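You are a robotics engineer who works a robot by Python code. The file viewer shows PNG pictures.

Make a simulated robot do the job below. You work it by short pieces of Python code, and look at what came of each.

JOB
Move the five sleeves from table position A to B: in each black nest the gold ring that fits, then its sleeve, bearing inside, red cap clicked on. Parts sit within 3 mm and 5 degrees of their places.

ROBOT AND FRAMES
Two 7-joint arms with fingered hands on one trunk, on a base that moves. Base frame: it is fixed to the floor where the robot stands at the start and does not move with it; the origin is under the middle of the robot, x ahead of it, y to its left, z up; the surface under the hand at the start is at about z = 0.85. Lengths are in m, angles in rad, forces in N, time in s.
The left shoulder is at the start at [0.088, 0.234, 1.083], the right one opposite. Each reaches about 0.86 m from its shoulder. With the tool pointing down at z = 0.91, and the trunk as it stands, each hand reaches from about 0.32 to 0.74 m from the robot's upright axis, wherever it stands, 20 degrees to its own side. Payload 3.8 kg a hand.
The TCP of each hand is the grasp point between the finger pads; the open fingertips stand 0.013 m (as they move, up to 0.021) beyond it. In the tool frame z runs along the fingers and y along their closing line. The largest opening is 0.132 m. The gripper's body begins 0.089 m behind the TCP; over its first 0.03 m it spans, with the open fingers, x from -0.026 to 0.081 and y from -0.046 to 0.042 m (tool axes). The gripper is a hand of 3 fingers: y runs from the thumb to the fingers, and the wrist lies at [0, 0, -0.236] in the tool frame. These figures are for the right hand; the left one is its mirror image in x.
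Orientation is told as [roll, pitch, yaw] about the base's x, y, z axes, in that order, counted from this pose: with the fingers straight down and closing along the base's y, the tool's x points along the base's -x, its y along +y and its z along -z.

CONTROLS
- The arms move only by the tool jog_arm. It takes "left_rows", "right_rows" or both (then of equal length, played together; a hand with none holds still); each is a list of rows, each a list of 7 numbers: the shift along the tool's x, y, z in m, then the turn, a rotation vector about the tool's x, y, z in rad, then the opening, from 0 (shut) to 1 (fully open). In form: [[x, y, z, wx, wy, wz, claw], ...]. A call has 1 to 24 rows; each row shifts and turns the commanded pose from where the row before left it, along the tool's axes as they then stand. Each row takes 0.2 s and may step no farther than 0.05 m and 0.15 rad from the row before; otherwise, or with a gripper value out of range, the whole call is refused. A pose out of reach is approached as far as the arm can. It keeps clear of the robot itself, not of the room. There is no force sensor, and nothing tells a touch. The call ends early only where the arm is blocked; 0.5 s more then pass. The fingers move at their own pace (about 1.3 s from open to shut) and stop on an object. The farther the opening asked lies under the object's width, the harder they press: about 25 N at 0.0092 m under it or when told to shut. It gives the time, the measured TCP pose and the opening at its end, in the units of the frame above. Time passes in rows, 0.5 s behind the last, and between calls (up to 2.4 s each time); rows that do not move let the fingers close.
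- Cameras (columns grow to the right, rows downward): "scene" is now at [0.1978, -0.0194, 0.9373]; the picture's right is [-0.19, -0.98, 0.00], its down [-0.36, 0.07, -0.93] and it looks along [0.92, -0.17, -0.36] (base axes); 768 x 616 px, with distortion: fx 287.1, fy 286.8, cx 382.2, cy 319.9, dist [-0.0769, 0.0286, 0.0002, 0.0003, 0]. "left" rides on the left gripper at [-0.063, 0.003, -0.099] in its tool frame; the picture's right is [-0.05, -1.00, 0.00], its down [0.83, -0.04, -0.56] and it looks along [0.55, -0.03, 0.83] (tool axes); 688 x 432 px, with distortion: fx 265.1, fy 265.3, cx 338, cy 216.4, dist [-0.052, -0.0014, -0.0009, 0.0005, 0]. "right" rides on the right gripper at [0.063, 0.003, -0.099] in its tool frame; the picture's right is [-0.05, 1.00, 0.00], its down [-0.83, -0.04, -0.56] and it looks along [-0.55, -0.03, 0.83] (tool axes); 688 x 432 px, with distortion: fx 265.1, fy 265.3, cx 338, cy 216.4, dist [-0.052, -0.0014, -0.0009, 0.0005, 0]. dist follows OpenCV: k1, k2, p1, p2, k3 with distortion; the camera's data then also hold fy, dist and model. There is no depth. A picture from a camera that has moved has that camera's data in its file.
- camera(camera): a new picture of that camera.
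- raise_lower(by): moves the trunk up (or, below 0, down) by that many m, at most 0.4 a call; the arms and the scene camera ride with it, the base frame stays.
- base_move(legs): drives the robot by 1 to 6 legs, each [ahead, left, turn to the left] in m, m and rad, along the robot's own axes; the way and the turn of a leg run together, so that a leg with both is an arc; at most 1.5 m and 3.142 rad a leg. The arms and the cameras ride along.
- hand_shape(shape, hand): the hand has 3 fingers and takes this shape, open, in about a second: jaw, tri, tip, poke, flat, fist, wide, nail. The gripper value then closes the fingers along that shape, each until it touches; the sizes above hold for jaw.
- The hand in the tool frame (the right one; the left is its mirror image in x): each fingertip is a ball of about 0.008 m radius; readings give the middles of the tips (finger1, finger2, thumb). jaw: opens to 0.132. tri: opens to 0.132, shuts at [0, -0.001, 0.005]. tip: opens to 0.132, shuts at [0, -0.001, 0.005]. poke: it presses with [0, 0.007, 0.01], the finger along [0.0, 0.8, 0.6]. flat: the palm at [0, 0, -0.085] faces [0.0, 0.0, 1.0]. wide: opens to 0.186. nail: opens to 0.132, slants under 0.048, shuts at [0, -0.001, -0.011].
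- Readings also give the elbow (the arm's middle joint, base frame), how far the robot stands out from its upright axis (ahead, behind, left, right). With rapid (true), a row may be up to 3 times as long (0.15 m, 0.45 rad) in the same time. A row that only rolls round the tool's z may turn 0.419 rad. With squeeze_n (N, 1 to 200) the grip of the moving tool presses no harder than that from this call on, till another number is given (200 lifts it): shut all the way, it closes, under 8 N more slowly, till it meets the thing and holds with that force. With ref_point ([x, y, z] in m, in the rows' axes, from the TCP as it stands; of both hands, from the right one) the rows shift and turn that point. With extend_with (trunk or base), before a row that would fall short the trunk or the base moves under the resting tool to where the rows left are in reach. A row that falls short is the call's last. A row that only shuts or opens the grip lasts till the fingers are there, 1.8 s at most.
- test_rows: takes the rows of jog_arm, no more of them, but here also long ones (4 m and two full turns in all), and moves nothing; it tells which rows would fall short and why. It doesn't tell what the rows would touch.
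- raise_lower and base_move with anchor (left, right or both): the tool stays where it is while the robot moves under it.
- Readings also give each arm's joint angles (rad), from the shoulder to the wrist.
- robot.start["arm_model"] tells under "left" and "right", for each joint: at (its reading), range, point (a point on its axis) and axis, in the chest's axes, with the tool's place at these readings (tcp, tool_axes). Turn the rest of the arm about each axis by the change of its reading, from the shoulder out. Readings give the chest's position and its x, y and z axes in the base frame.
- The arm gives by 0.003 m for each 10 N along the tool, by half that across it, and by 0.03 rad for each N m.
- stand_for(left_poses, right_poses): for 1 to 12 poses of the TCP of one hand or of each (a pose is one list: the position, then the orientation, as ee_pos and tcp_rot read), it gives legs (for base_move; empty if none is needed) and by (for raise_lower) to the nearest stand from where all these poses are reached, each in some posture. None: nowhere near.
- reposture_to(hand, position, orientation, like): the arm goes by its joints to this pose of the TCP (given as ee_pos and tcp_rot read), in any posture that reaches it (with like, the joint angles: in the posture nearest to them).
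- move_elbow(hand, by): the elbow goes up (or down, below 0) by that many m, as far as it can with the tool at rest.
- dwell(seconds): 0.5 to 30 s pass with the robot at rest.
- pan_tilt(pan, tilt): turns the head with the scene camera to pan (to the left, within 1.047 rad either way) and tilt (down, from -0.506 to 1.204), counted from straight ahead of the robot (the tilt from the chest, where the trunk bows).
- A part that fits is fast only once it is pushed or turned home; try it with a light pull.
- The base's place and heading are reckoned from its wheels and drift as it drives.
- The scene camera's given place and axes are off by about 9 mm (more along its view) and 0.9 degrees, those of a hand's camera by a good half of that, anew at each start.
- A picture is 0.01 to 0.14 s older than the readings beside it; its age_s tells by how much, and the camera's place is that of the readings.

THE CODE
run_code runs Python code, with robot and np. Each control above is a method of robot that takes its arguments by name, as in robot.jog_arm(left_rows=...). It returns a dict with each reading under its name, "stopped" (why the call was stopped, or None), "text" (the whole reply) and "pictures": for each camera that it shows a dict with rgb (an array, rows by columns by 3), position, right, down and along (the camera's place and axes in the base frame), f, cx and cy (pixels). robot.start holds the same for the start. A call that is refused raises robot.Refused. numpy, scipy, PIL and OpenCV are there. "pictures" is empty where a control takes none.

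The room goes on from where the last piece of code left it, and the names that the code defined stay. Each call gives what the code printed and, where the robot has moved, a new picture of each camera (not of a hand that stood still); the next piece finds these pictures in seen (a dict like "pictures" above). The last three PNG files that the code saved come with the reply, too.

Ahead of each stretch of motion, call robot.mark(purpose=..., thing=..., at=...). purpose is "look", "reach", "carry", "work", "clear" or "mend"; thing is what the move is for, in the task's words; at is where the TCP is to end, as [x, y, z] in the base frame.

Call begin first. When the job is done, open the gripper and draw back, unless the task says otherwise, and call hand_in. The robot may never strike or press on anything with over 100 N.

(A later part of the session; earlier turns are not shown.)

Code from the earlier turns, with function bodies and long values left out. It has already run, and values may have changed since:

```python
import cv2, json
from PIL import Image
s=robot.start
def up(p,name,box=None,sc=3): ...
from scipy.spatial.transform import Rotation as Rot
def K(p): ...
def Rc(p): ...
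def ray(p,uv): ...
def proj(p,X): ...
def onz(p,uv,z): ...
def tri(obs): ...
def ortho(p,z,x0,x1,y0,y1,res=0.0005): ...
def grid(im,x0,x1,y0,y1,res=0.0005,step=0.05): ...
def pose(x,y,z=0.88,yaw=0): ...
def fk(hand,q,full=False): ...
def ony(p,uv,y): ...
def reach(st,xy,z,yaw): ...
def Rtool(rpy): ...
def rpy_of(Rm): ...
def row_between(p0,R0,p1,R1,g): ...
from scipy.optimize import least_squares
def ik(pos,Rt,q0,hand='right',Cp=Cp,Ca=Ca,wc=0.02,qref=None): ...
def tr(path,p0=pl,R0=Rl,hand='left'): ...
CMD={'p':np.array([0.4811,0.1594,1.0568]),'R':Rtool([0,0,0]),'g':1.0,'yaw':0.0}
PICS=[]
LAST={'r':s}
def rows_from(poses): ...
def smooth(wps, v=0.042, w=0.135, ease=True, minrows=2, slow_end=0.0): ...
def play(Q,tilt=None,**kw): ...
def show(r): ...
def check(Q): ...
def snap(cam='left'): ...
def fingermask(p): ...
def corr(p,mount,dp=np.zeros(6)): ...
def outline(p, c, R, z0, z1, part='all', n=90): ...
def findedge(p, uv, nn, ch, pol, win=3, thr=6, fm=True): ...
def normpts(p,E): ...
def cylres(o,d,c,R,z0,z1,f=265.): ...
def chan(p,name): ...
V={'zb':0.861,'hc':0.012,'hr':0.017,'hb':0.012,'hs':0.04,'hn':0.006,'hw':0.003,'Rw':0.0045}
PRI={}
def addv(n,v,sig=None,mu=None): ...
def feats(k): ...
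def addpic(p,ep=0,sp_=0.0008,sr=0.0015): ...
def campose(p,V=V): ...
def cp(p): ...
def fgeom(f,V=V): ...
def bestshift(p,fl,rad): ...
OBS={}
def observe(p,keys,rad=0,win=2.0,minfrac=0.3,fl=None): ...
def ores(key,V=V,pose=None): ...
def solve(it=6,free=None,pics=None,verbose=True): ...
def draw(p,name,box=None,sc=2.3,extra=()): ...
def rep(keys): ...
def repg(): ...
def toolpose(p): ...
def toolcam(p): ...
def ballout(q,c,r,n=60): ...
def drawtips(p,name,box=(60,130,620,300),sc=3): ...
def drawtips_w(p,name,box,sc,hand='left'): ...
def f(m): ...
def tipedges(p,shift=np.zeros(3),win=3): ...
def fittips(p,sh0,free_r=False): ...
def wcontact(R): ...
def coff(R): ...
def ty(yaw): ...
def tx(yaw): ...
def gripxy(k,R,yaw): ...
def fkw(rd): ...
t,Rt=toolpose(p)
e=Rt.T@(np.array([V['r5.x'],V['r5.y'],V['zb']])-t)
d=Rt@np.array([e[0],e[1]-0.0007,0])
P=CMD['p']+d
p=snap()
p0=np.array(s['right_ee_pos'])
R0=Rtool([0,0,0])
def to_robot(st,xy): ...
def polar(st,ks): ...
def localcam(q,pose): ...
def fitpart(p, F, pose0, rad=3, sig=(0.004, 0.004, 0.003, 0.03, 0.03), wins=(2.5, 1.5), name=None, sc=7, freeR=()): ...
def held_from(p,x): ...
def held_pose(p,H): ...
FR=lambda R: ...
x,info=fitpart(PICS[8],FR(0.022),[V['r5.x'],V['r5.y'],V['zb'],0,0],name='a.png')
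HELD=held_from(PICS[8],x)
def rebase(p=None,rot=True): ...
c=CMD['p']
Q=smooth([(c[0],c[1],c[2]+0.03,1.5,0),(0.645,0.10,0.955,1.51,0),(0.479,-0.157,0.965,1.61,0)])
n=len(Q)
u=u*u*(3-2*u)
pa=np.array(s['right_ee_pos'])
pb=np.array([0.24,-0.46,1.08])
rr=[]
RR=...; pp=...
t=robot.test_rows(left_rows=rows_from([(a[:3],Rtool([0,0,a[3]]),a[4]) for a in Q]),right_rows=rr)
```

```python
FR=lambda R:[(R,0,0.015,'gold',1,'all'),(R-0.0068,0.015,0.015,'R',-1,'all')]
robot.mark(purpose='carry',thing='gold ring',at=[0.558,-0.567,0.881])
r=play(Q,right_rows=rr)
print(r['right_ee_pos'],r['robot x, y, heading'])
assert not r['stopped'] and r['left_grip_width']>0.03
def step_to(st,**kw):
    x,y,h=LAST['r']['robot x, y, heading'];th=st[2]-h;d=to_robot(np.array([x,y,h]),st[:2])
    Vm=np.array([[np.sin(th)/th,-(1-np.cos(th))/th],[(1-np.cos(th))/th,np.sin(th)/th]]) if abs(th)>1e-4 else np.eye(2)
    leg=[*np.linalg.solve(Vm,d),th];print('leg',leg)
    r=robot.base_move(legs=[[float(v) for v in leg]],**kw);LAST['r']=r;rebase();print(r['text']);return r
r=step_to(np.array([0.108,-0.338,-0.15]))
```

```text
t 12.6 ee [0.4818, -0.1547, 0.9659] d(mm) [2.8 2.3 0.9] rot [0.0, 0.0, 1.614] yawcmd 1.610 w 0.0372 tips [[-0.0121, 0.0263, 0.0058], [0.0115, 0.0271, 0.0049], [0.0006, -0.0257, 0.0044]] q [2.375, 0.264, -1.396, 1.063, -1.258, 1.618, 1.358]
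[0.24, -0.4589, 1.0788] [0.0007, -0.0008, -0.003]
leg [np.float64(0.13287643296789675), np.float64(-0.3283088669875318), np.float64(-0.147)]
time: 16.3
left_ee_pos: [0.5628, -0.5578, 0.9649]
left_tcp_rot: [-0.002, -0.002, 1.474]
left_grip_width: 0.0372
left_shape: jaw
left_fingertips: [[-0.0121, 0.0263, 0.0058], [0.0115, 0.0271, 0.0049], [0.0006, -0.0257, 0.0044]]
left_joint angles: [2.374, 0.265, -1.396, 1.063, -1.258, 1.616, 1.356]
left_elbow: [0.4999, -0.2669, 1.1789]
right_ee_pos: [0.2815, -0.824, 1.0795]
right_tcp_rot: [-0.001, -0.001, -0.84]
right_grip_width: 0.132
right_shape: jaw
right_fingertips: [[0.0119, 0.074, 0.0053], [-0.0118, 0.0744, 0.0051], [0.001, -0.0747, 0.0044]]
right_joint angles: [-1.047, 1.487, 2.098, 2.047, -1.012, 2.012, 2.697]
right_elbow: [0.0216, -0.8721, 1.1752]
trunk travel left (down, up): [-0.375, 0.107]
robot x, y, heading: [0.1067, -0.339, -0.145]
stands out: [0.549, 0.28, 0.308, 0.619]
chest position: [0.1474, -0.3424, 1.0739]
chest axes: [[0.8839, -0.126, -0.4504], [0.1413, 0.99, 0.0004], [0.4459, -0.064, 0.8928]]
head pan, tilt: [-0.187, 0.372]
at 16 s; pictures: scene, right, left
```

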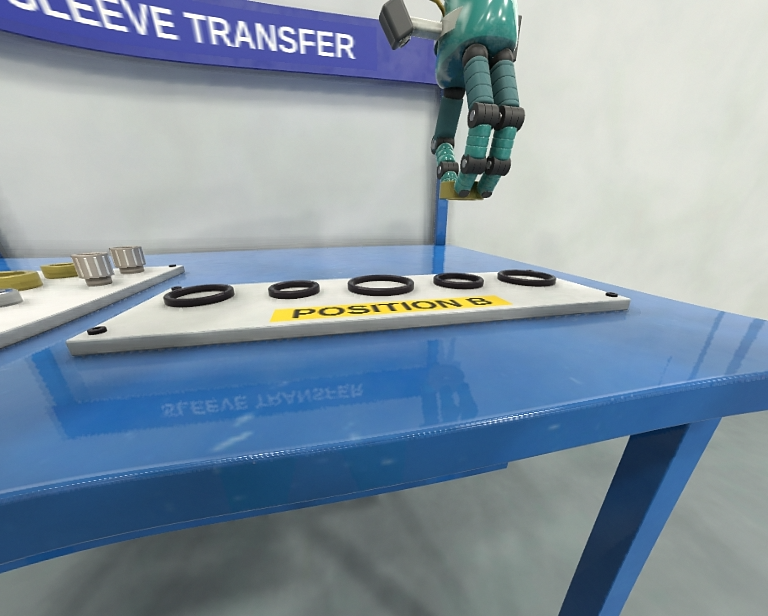

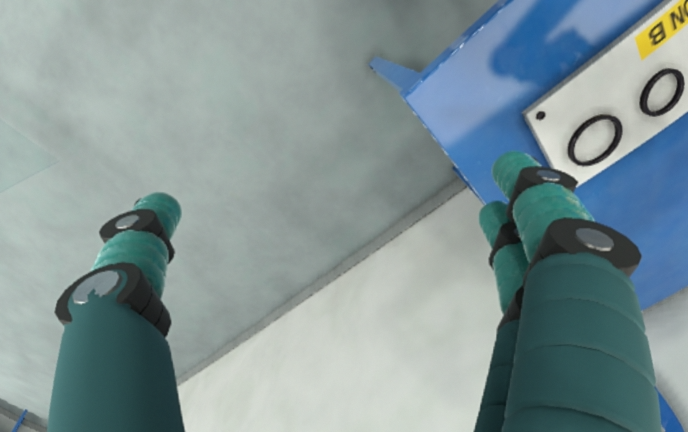

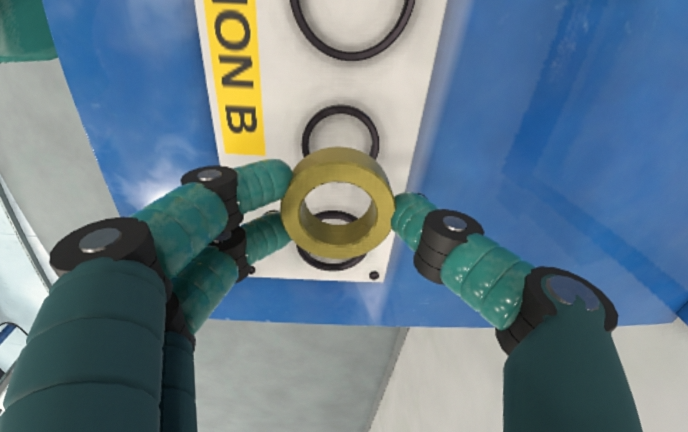

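```python
EP=1
for i,sg in enumerate((0.02,0.02,0.03)): PRI['e0.%d'%i]=(0,sg);addv('e1.%d'%i,0.0,1e-7)
def look(cam='left'):
    p=snap(cam);addpic(p,EP);return p
pl_=look();ps=look('scene');prr=look('right')
up(ps,'a.png',(0,170,768,380),2.4)
for k in ['wBnl','wBnr','wBfl','wAfr','n1','n2','n3','n4','n5']: print(k,proj(cp(ps),[V[k+'.x'],V[k+'.y'],V['zb']+0.003]).round(1),proj(cp(pl_),[V[k+'.x'],V[k+'.y'],V['zb']+0.003]).round(1),proj(cp(prr),[V[k+'.x'],V[k+'.y'],V['zb']+0.003]).round(1))
print(ps['position'],ps['right'],ps['along'])
```

```text
wBnl [[ 93.2 329. ]] [[-10000. -10000.]] [[-10000. -10000.]]
wBnr [[613.2 293. ]] [[245.  271.1]] [[539.8 114.2]]
wBfl [[174.8 286.8]] [[-10000. -10000.]] [[-10000. -10000.]]
wAfr [[171.4 264.3]] [[-10000. -10000.]] [[-10000. -10000.]]
n1 [[199. 295.]] [[-10000. -10000.]] [[-10000. -10000.]]
n2 [[293.6 289.4]] [[-10000. -10000.]] [[-10000. -10000.]]
n3 [[380.7 284.5]] [[343.8 -10.8]] [[-10000. -10000.]]
n4 [[458.4 280.7]] [[333.3 145.2]] [[662.   90.5]]
n5 [[526.6 277.6]] [[327.6 243.1]] [[593.3 139.8]]
[ 0.3007 -0.3838  0.9372] [-0.3222 -0.9467 -0.0003] [ 0.8822 -0.3002 -0.3628]
at 16 s; pictures: a.png
```

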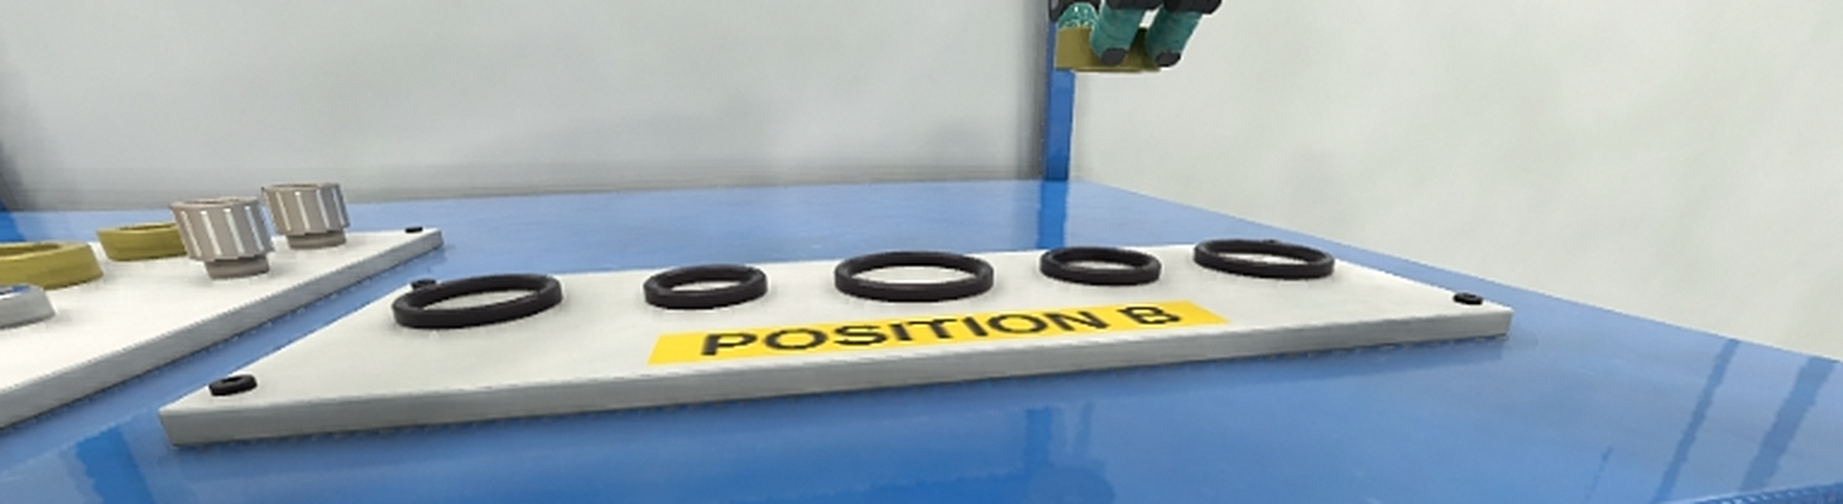

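```python
ksS=['wBnl','wBnr','wAfr','n1','n2','n3','n4','n5'];ksL=['n3','n4','wBfr'];ksR=['n4','n5','wBnr']
observe(ps,ksS,rad=5);observe(pl_,ksL,rad=10);observe(prr,ksR,rad=5)
solve(8)
observe(ps,ksS+['r4','r3'],rad=1,win=1.5);observe(pl_,ksL+['n5'],rad=1,win=1.5,minfrac=0.2);observe(prr,ksR,rad=1,win=1.5)
solve(6);repg();rep(['n1','n2','n3','n4','n5','s5','r4']);print([round(V['e0.%d'%i]*1e3,1) for i in range(3)])
print([[round(V['p%d.%d'%(p['i'],i)]*1000,2) for i in range(6)] for p in (pl_,ps,prr)])
draw(pl_,'a.png',(230,0,450,300),4.5);draw(ps,'b.png',(0,220,700,380),2.6)
```

```text
median |res| per picture {0: 0.13, 1: 0.12, 2: 0.15, 3: 0.11, 4: 0.12, 5: 0.14, 6: 0.16, 7: 0.16, 8: 0.16, 9: 0.09, 10: 0.13, 11: 0.09}
median |res| per picture {0: 0.13, 1: 0.13, 2: 0.15, 3: 0.11, 4: 0.12, 5: 0.13, 6: 0.16, 7: 0.16, 8: 0.17, 9: 0.12, 10: 0.13, 11: 0.12}
zb=862.3(0.8) hc=11.4(0.1) hr=15.1(0.1) hb=11.4(0.1) hs=34.8(0.1) hn=6.1(0.1) hw=2.3(0.1) Rw=4.6(0.0)
left [np.float64(-1.7), np.float64(-2.8), np.float64(17.4), np.float64(5.5), np.float64(9.0), np.float64(-0.7)] [np.float64(0.5), np.float64(0.5), np.float64(0.6), np.float64(0.8), np.float64(1.5), np.float64(2.0)]
right [np.float64(3.1), np.float64(0.5), np.float64(8.0), np.float64(-4.6), np.float64(6.8), np.float64(2.7)] [np.float64(1.3), np.float64(1.2), np.float64(1.2), np.float64(1.5), np.float64(1.9), np.float64(2.2)]
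scene [np.float64(3.8), np.float64(3.9), np.float64(-6.5), np.float64(12.1), np.float64(-6.0), np.float64(-0.6)] [np.float64(1.2), np.float64(1.0), np.float64(1.1), np.float64(0.9), np.float64(2.3), np.float64(1.2)]
n1 x=593.2(0.9) y=-301.4(0.9) R=29.4(0.1)
n2 x=583.3(0.8) y=-388.9(0.8) R=24.3(0.1)
n3 x=573.4(0.8) y=-476.9(0.8) R=34.6(0.1)
n4 x=563.6(0.8) y=-564.1(0.8) R=27.0(0.1)
n5 x=553.8(0.9) y=-651.5(0.9) R=31.9(0.1)
s5 x=785.7(1.2) y=-166.3(1.2) R=12.8(0.2)
r4 x=785.4(1.3) y=-89.6(1.3) R=19.2(0.1)
[np.float64(2.2), np.float64(-1.4), np.float64(-0.9)]
[[np.float64(-0.59), np.float64(-0.01), np.float64(0.09), np.float64(-0.75), np.float64(0.44), np.float64(-0.01)], [np.float64(0.48), np.float64(-0.18), np.float64(-0.15), np.float64(0.27), np.float64(-0.55), np.float64(0.32)], [np.float64(0.09), np.float64(0.15), np.float64(0.21), np.float64(0.29), np.float64(-0.62), np.float64(-0.18)]]
at 16 s; pictures: a.png, b.png
```

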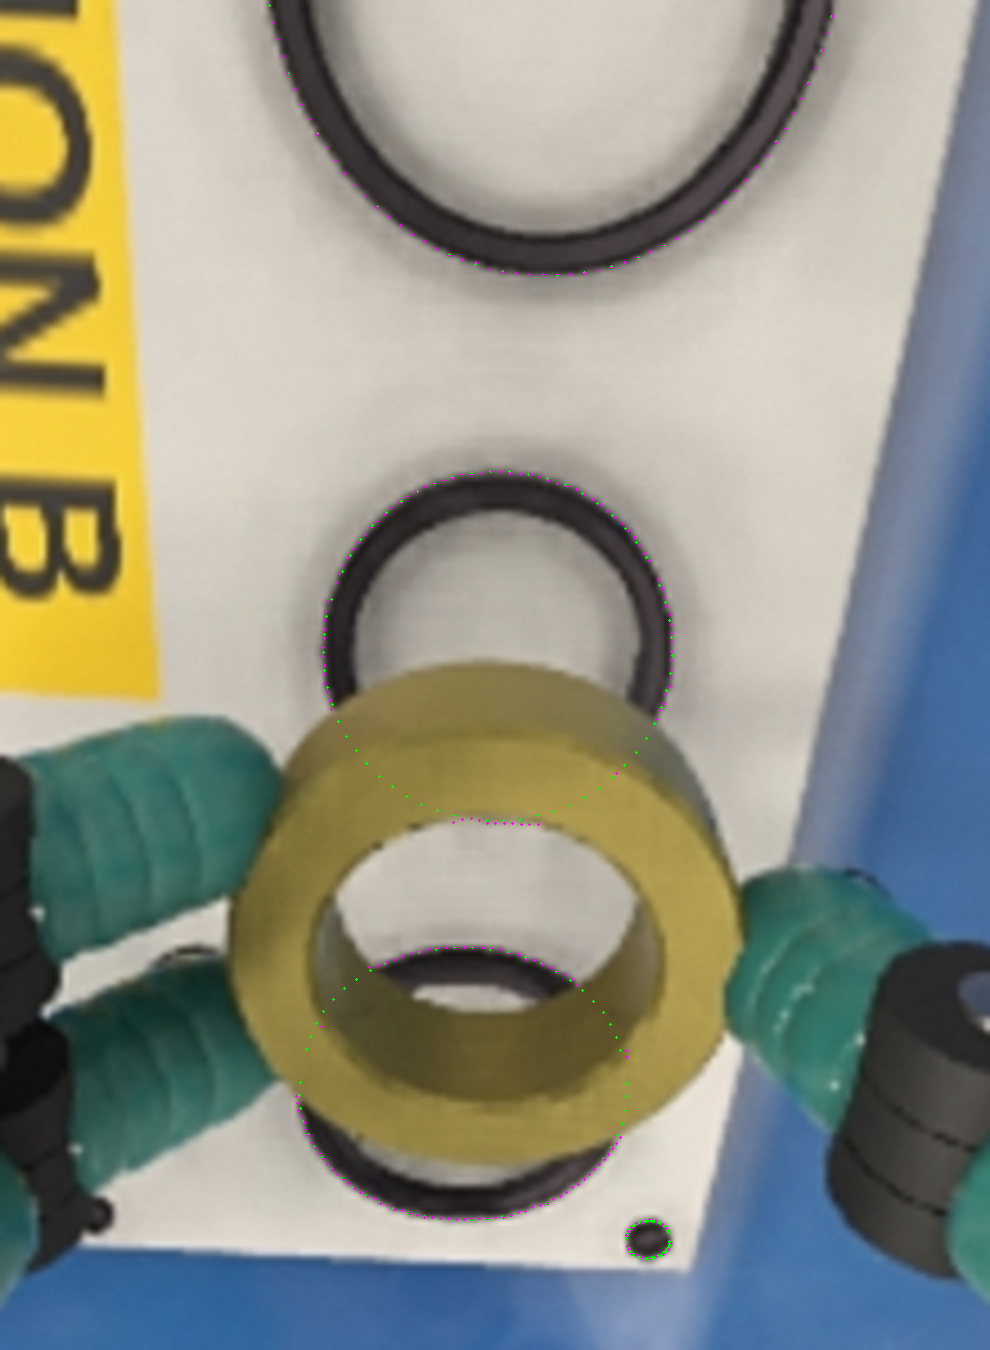

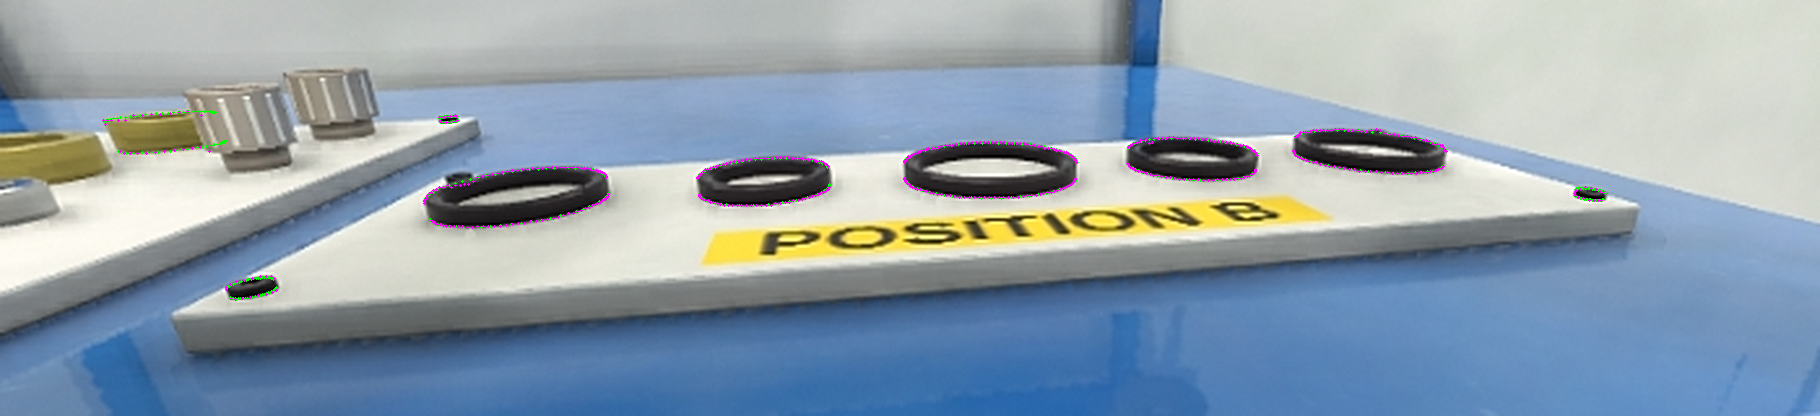

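```python
q=cp(pl_)
for k in('n4','n3'):
    c=np.array([V[k+'.x'],V[k+'.y']]);uv,nn=outline(q,c,V[k+'.R']-0.0046,V['zb']+0.005,V['zb'],'all',120);E=findedge(q,uv,nn,'dark',-1,2,10);d=ray(q,E)
    for z in (0,0.003,0.005):
        P=onz(q,E,V['zb']+z)[:,:2]-c;a=np.degrees(np.arctan2(P[:,1],P[:,0]));rad=np.linalg.norm(P,axis=1)
        print(k,z,[(b,round(np.median(rad[np.abs((a-b+180)%360-180)<15])*1e3,2)) for b in(0,45,90,135,180,-135,-90,-45) if (np.abs((a-b+180)%360-180)<15).sum()>2])
x,info=fitpart(pl_,FR(0.022),held_pose(pl_,HELD),name='a.png');print(x*1e3,info,held_from(pl_,x),HELD)
up(ps,'b.png',(425,165,510,215),14);up(ps,'c.png',(335,260,430,310),14)
```

```text
n4 0 [(0, np.float64(22.52)), (45, np.float64(21.62)), (90, np.float64(21.29)), (135, np.float64(21.74)), (180, np.float64(22.78))]
n4 0.003 [(0, np.float64(22.18)), (45, np.float64(22.02)), (90, np.float64(21.93)), (135, np.float64(22.14)), (180, np.float64(22.53))]
n4 0.005 [(0, np.float64(21.75)), (45, np.float64(22.29)), (90, np.float64(22.32)), (135, np.float64(22.38)), (180, np.float64(22.31))]
n3 0 [(-135, np.float64(29.99)), (-90, np.float64(29.89)), (-45, np.float64(29.96))]
n3 0.003 [(-135, np.float64(29.92)), (-90, np.float64(29.85)), (-45, np.float64(29.62))]
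n3 0.005 [(-135, np.float64(29.89)), (-90, np.float64(29.81)), (-45, np.float64(29.43))]
[ 561.5603 -558.4024  949.7153   10.7828  -16.127 ] [(56, 0.15), (61, 0.24)] (array([-0.0002,  0.0006,  0.0163]), array([ 0.0094,  0.0126, -0.9999])) (array([-0.0004,  0.0008,  0.016 ]), array([ 0.0193,  0.0256, -0.9995]))
at 16 s; pictures: a.png, b.png, c.png
```

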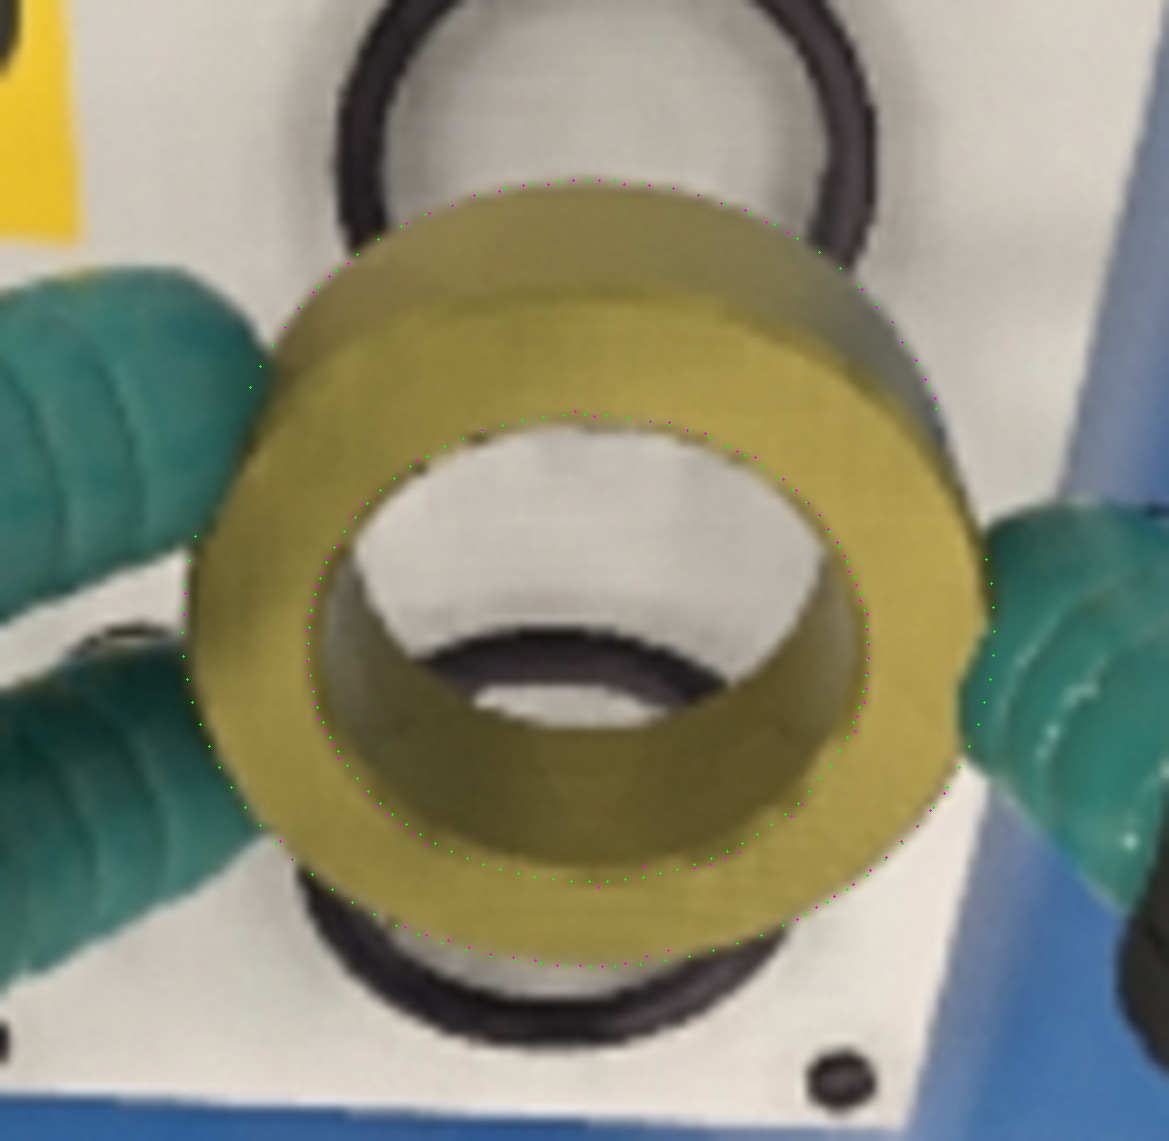

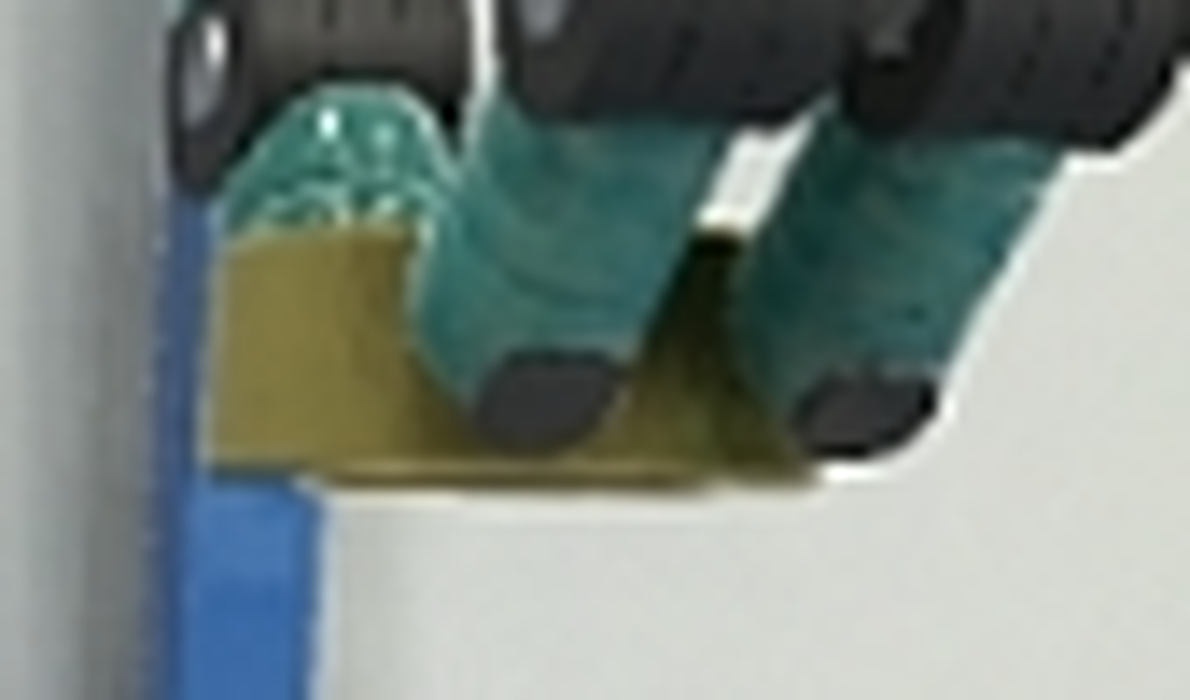

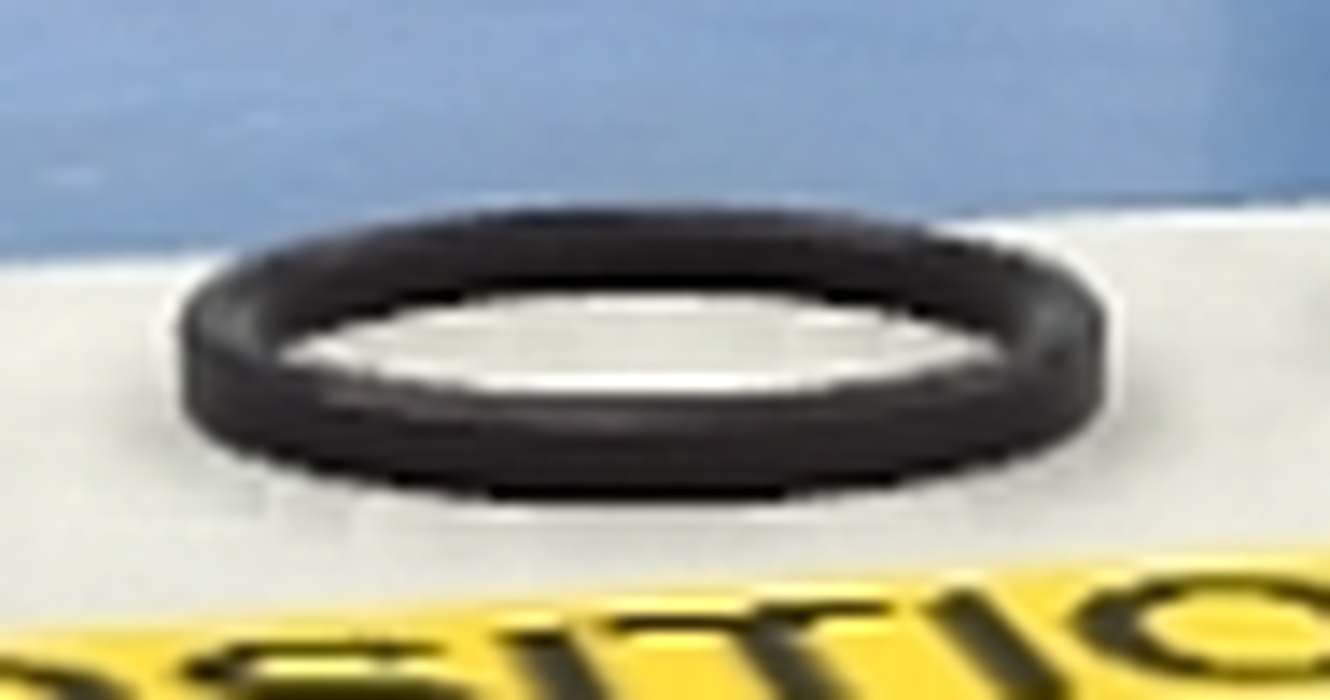

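```python
HELD=held_from(pl_,x)
YB=1.46
def C(k): return np.array([V[k+'.x'],V[k+'.y']])
def tcp_for(H,tgt,yaw): return np.array(tgt)-Rtool([0,0,yaw])@H[0]
def loc(p,keys,rad=5,minfrac=0.2,full=False):
    pre='p%d.'%p['i']
    for rd_,win in((rad,2),(0,1.5)):
        observe(p,keys,rad=rd_,win=win,minfrac=minfrac);solve(4,free=lambda n:n.startswith(pre),pics=[p['i']],verbose=False)
    if full: solve(2,verbose=False)
    print('pic',p['i'],'dp',[round(float(V[pre+str(i)])*1e3,1) for i in range(6)],{k[1][0]+k[1][1][-1]:(len(OBS[k][0]),round(float(np.median(np.abs(ores(k)))),2)) for k in OBS if k[0]==p['i']})
    print('   tool-cmd',((toolpose(p)[0]-p['cmd']['p'])*1e3).round(1),'rpy',rpy_of(toolpose(p)[1]).round(4))
rebase(pl_)
T=tcp_for(HELD,[*C('n4'),V['zb']+0.010],YB)
Q=smooth([(T[0],T[1],T[2]+0.03,YB,0),(*T,YB,0)],v=0.025);print(len(Q));r=play(Q)
p=look();loc(p,['n4','n5','n3','wBfr']);x,info=fitpart(p,FR(0.022),held_pose(p,HELD),name='a.png');print(info,'ring-nest',((x[:3]-[*C('n4'),V['zb']])*1e3).round(2),x[3:],held_from(p,x))
draw(p,'b.png',(220,90,460,340),4.5)
```

```text
5
t 17.7 ee [0.5641, -0.5624, 0.8884] d(mm) [-0.1  2.1 -0.2] rot [-0.003, -0.002, 1.46] yawcmd 1.460 w 0.0372 tips [[-0.0121, 0.0263, 0.0058], [0.0115, 0.0271, 0.0049], [0.0006, -0.0257, 0.0044]] q [2.262, 0.23, -1.461, 1.103, -1.333, 1.499, 1.37]
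pic 12 dp [0.0, -0.5, -0.5, 1.3, -0.1, 0.2] {'n4R': (55, 0.44), 'n5R': (120, 0.19), 'n3R': (37, 0.16), 'wBfrw': (23, 0.12)}
   tool-cmd [-0.8  0.8  0.2] rpy [-0.0032 -0.0046  1.4583]
[(40, 0.19), (60, 0.27)] ring-nest [-0.71  0.94 10.35] [ 0.0394 -0.0193] (array([-0.0003,  0.0006,  0.0161]), array([ 0.0368,  0.0116, -0.9993]))
at 18 s; pictures: scene, left, a.png, b.png
```

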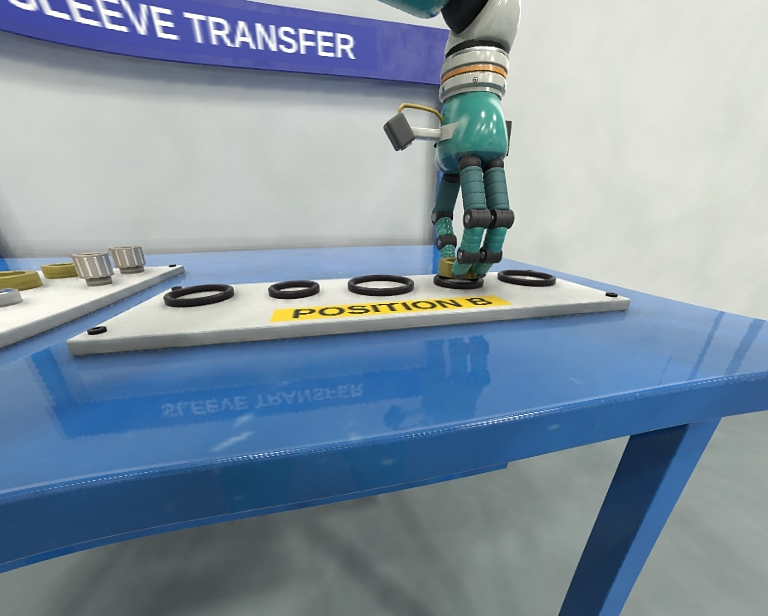

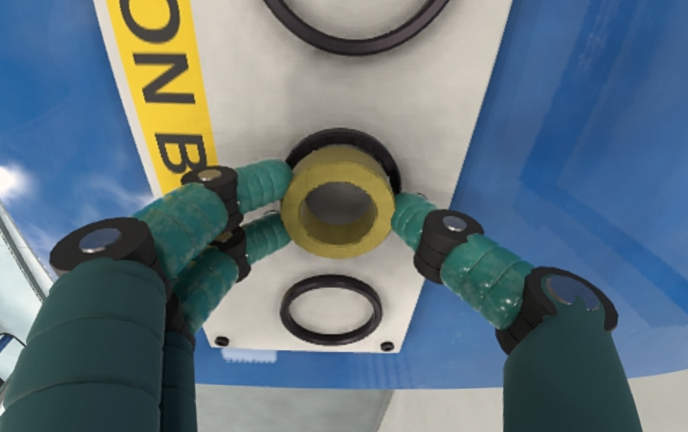

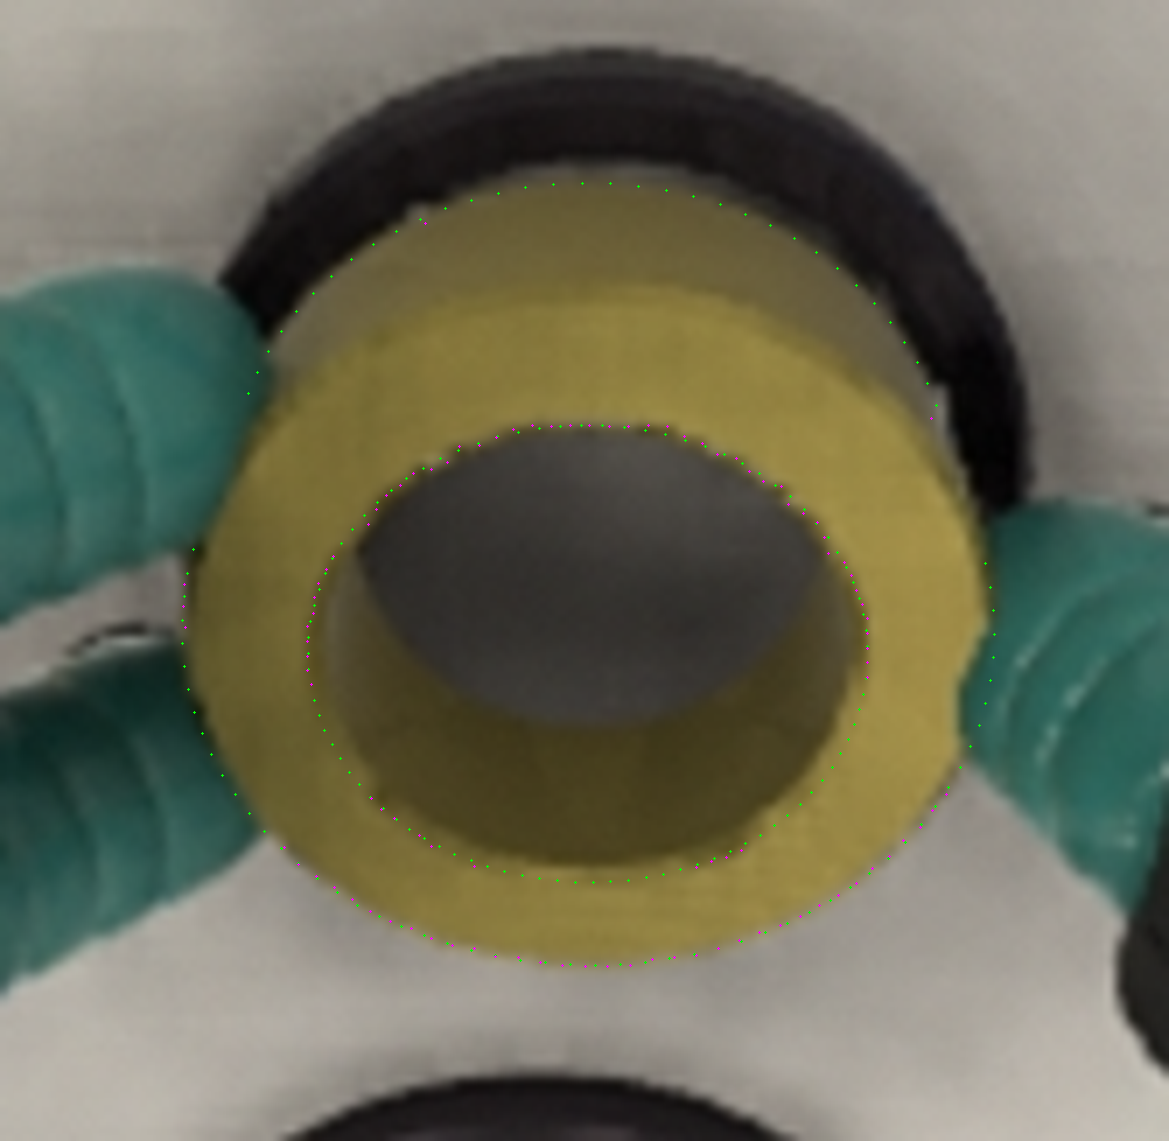

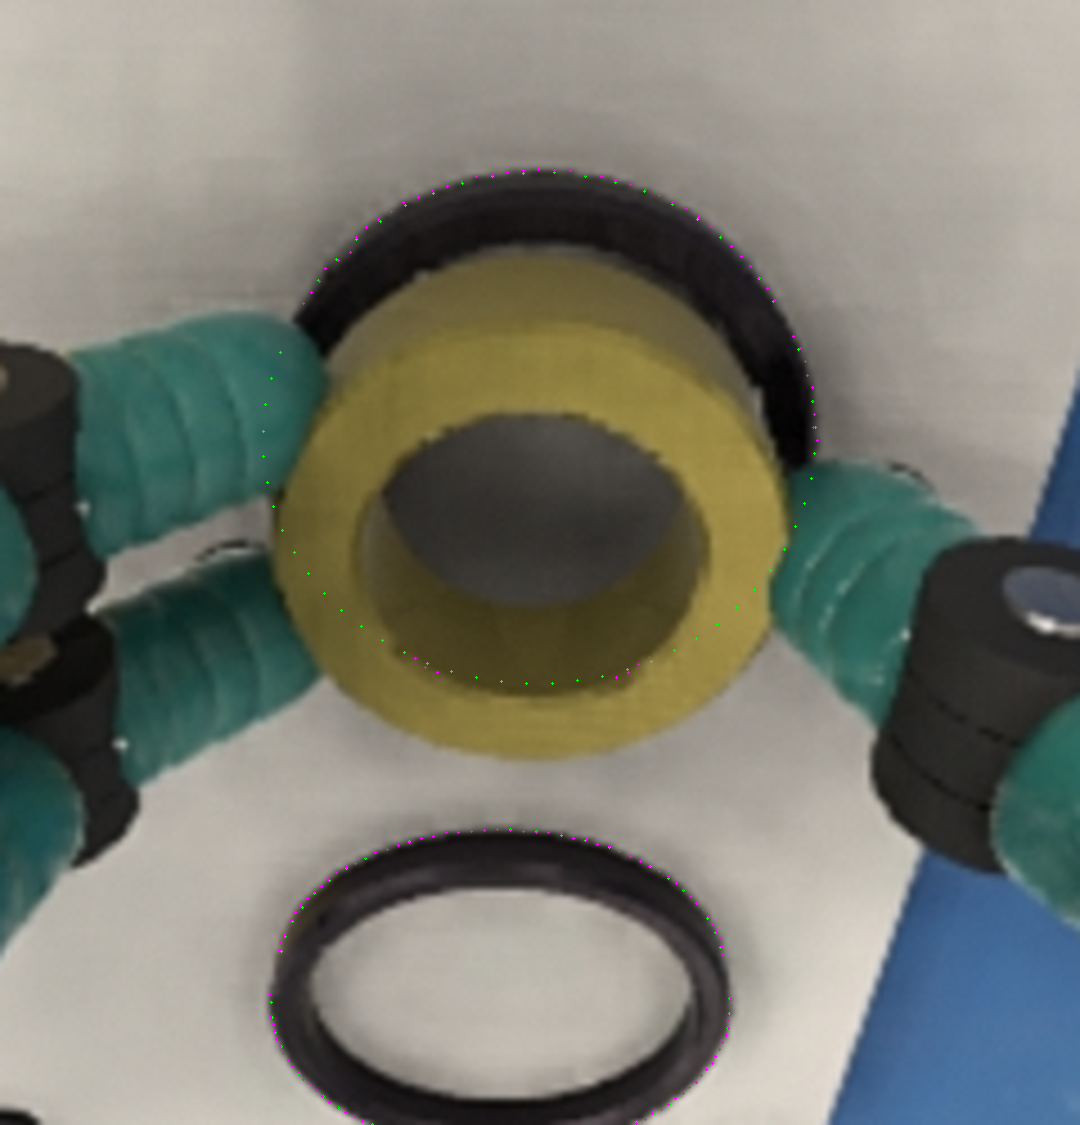

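```python
def shift(d,n=2,g=None,lead=True):
    # small straight move from the commanded pose; the sideways part is done in the first rows
    P=CMD['p'].copy();d=np.array(d,float);g=CMD['g'] if g is None else g;Q=[]
    for i in range(1,n+1):
        a=i/n;b=min(1,a*n/max(1,n//2)) if lead else a
        Q.append([*(P+[d[0]*b,d[1]*b,d[2]*a]),CMD['yaw'],g])
    return np.array(Q)
e=x[:3]-[*C('n4'),V['zb']]
r=play(shift([-e[0],-e[1],0.0035-e[2]],3))
p=look();loc(p,['n5','n3','wBfr','wBnr']);x,info=fitpart(p,FR(0.022),held_pose(p,HELD),name='a.png');print(info,'ring-nest',((x[:3]-[*C('n4'),V['zb']])*1e3).round(2),x[3:],held_from(p,x))
ps=look('scene');up(ps,'b.png',(415,245,505,300),14)
```

```text
t 18.5 ee [0.5656, -0.5641, 0.8831] d(mm) [0.7 1.3 1.3] rot [-0.003, -0.002, 1.46] yawcmd 1.460 w 0.0368 tips [[-0.0121, 0.0263, 0.0058], [0.0115, 0.0271, 0.0049], [0.0006, -0.0257, 0.0044]] q [2.253, 0.225, -1.464, 1.094, -1.339, 1.494, 1.365]
pic 13 dp [-0.1, -0.1, 0.2, 0.1, 0.6, 1.3] {'n5R': (120, 0.21), 'n3R': (35, 0.08), 'wBfrw': (23, 0.12), 'wBnrw': (22, 0.13)}
   tool-cmd [-0.3  1.1  1.9] rpy [-0.003  -0.0027  1.4587]
[(35, 0.23), (66, 0.25)] ring-nest [0.53 0.37 5.46] [ 0.0347 -0.0183] (array([-0.0004,  0.0005,  0.0159]), array([ 0.0338,  0.0113, -0.9994]))
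at 18 s; pictures: scene, left, a.png, b.png
```

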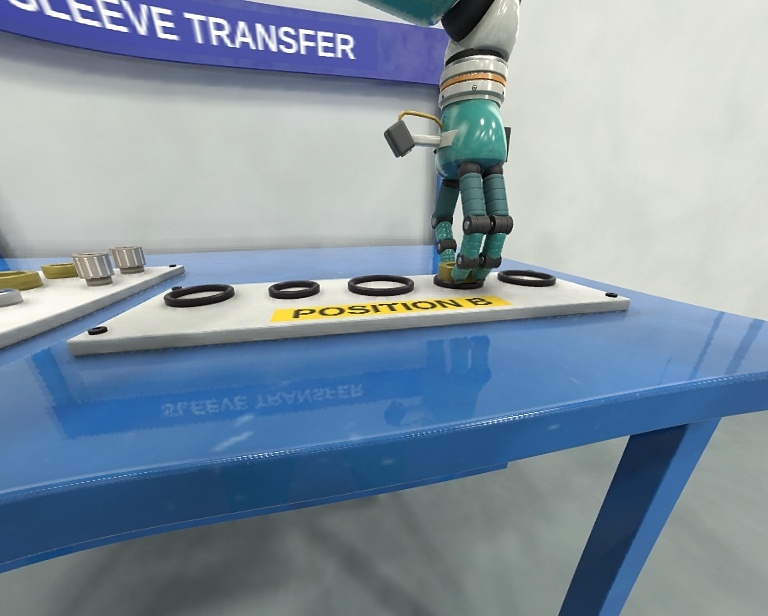

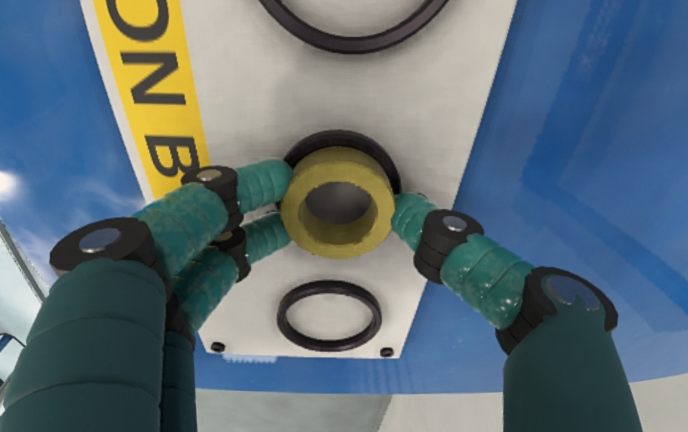

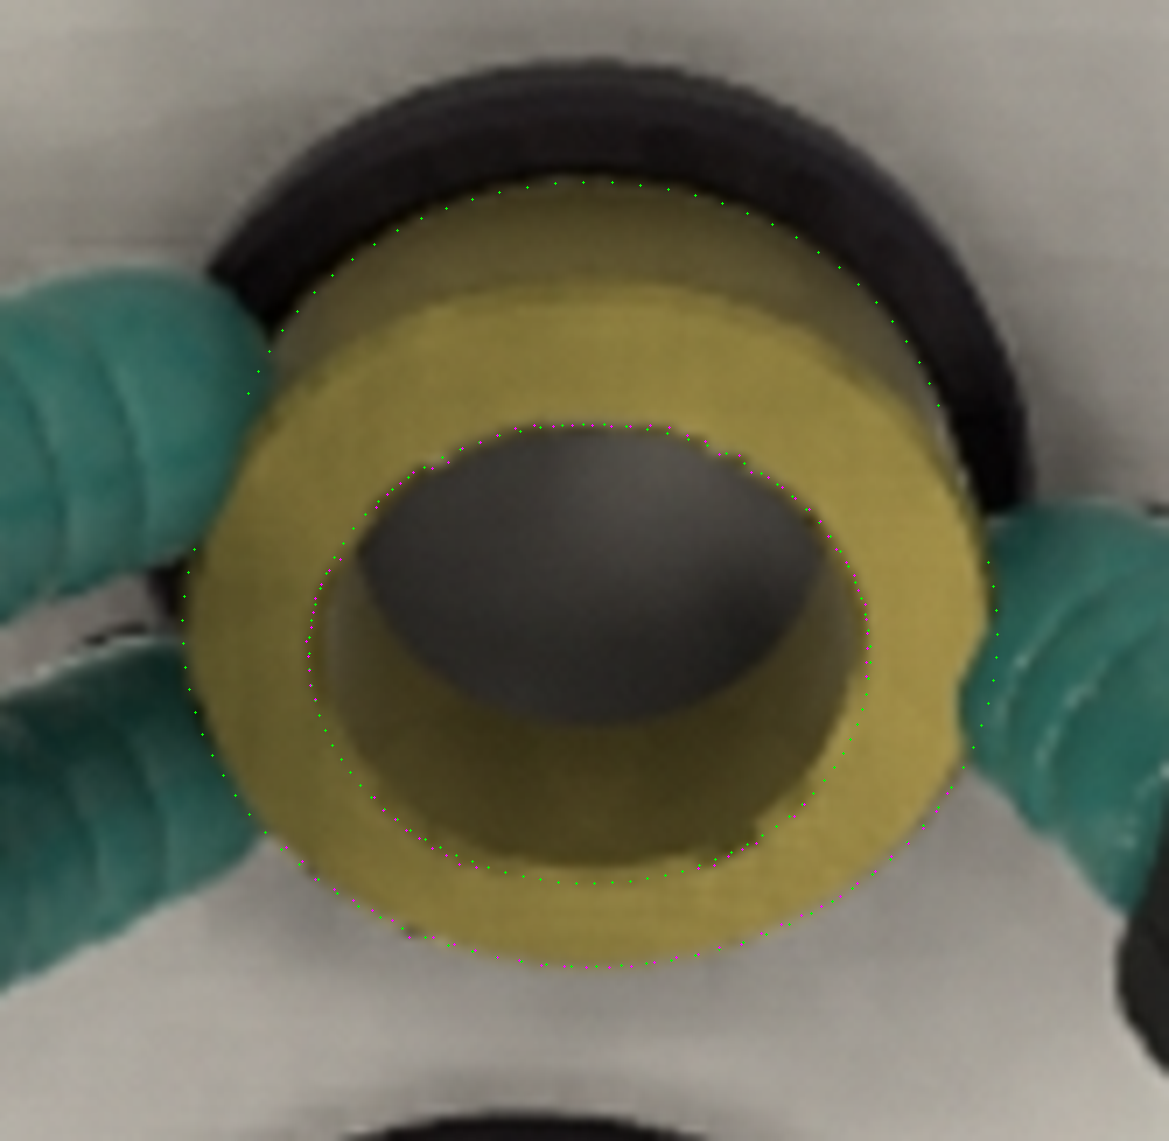

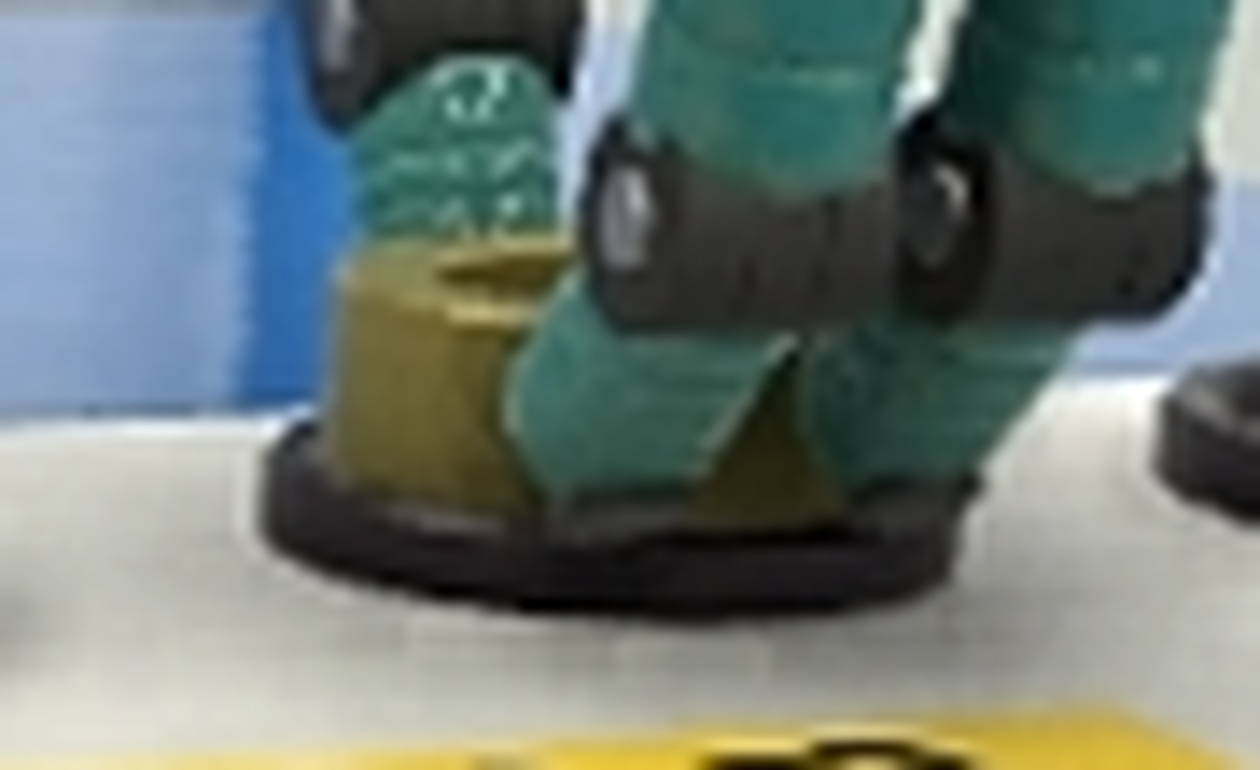

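```python
e=x[:3]-[*C('n4'),V['zb']]
r=play(shift([-e[0],-e[1],-0.003],2))
p=look();loc(p,['n5','n3','wBfr','wBnr']);x,info=fitpart(p,FR(0.022),held_pose(p,HELD),name='a.png');print(info,'ring-nest',((x[:3]-[*C('n4'),V['zb']])*1e3).round(2),x[3:],held_from(p,x))
ps=look('scene');up(ps,'b.png',(415,245,505,300),14)
```

```text
t 19.0 ee [0.5652, -0.5644, 0.8827] d(mm) [0.8 1.4 3.9] rot [0.003, 0.001, 1.459] yawcmd 1.460 w 0.037 tips [[-0.0121, 0.0263, 0.0058], [0.012, 0.0259, 0.0045], [-0.0001, -0.0269, 0.0044]] q [2.251, 0.222, -1.464, 1.089, -1.337, 1.494, 1.361]
pic 15 dp [-0.2, -1.2, 1.6, -1.5, 0.2, -0.2] {'n5R': (120, 0.21), 'n3R': (35, 0.09), 'wBfrw': (23, 0.13), 'wBnrw': (22, 0.21)}
   tool-cmd [-0.3  1.1  4.5] rpy [ 0.0001 -0.0021  1.458 ]
[(35, 0.11), (57, 0.32)] ring-nest [0.15 0.01 5.14] [0.0325 0.0031] (array([-0.0004,  0.0003,  0.0158]), array([ 0.0298, -0.0066, -0.9995]))
at 19 s; pictures: scene, a.png, b.png
```

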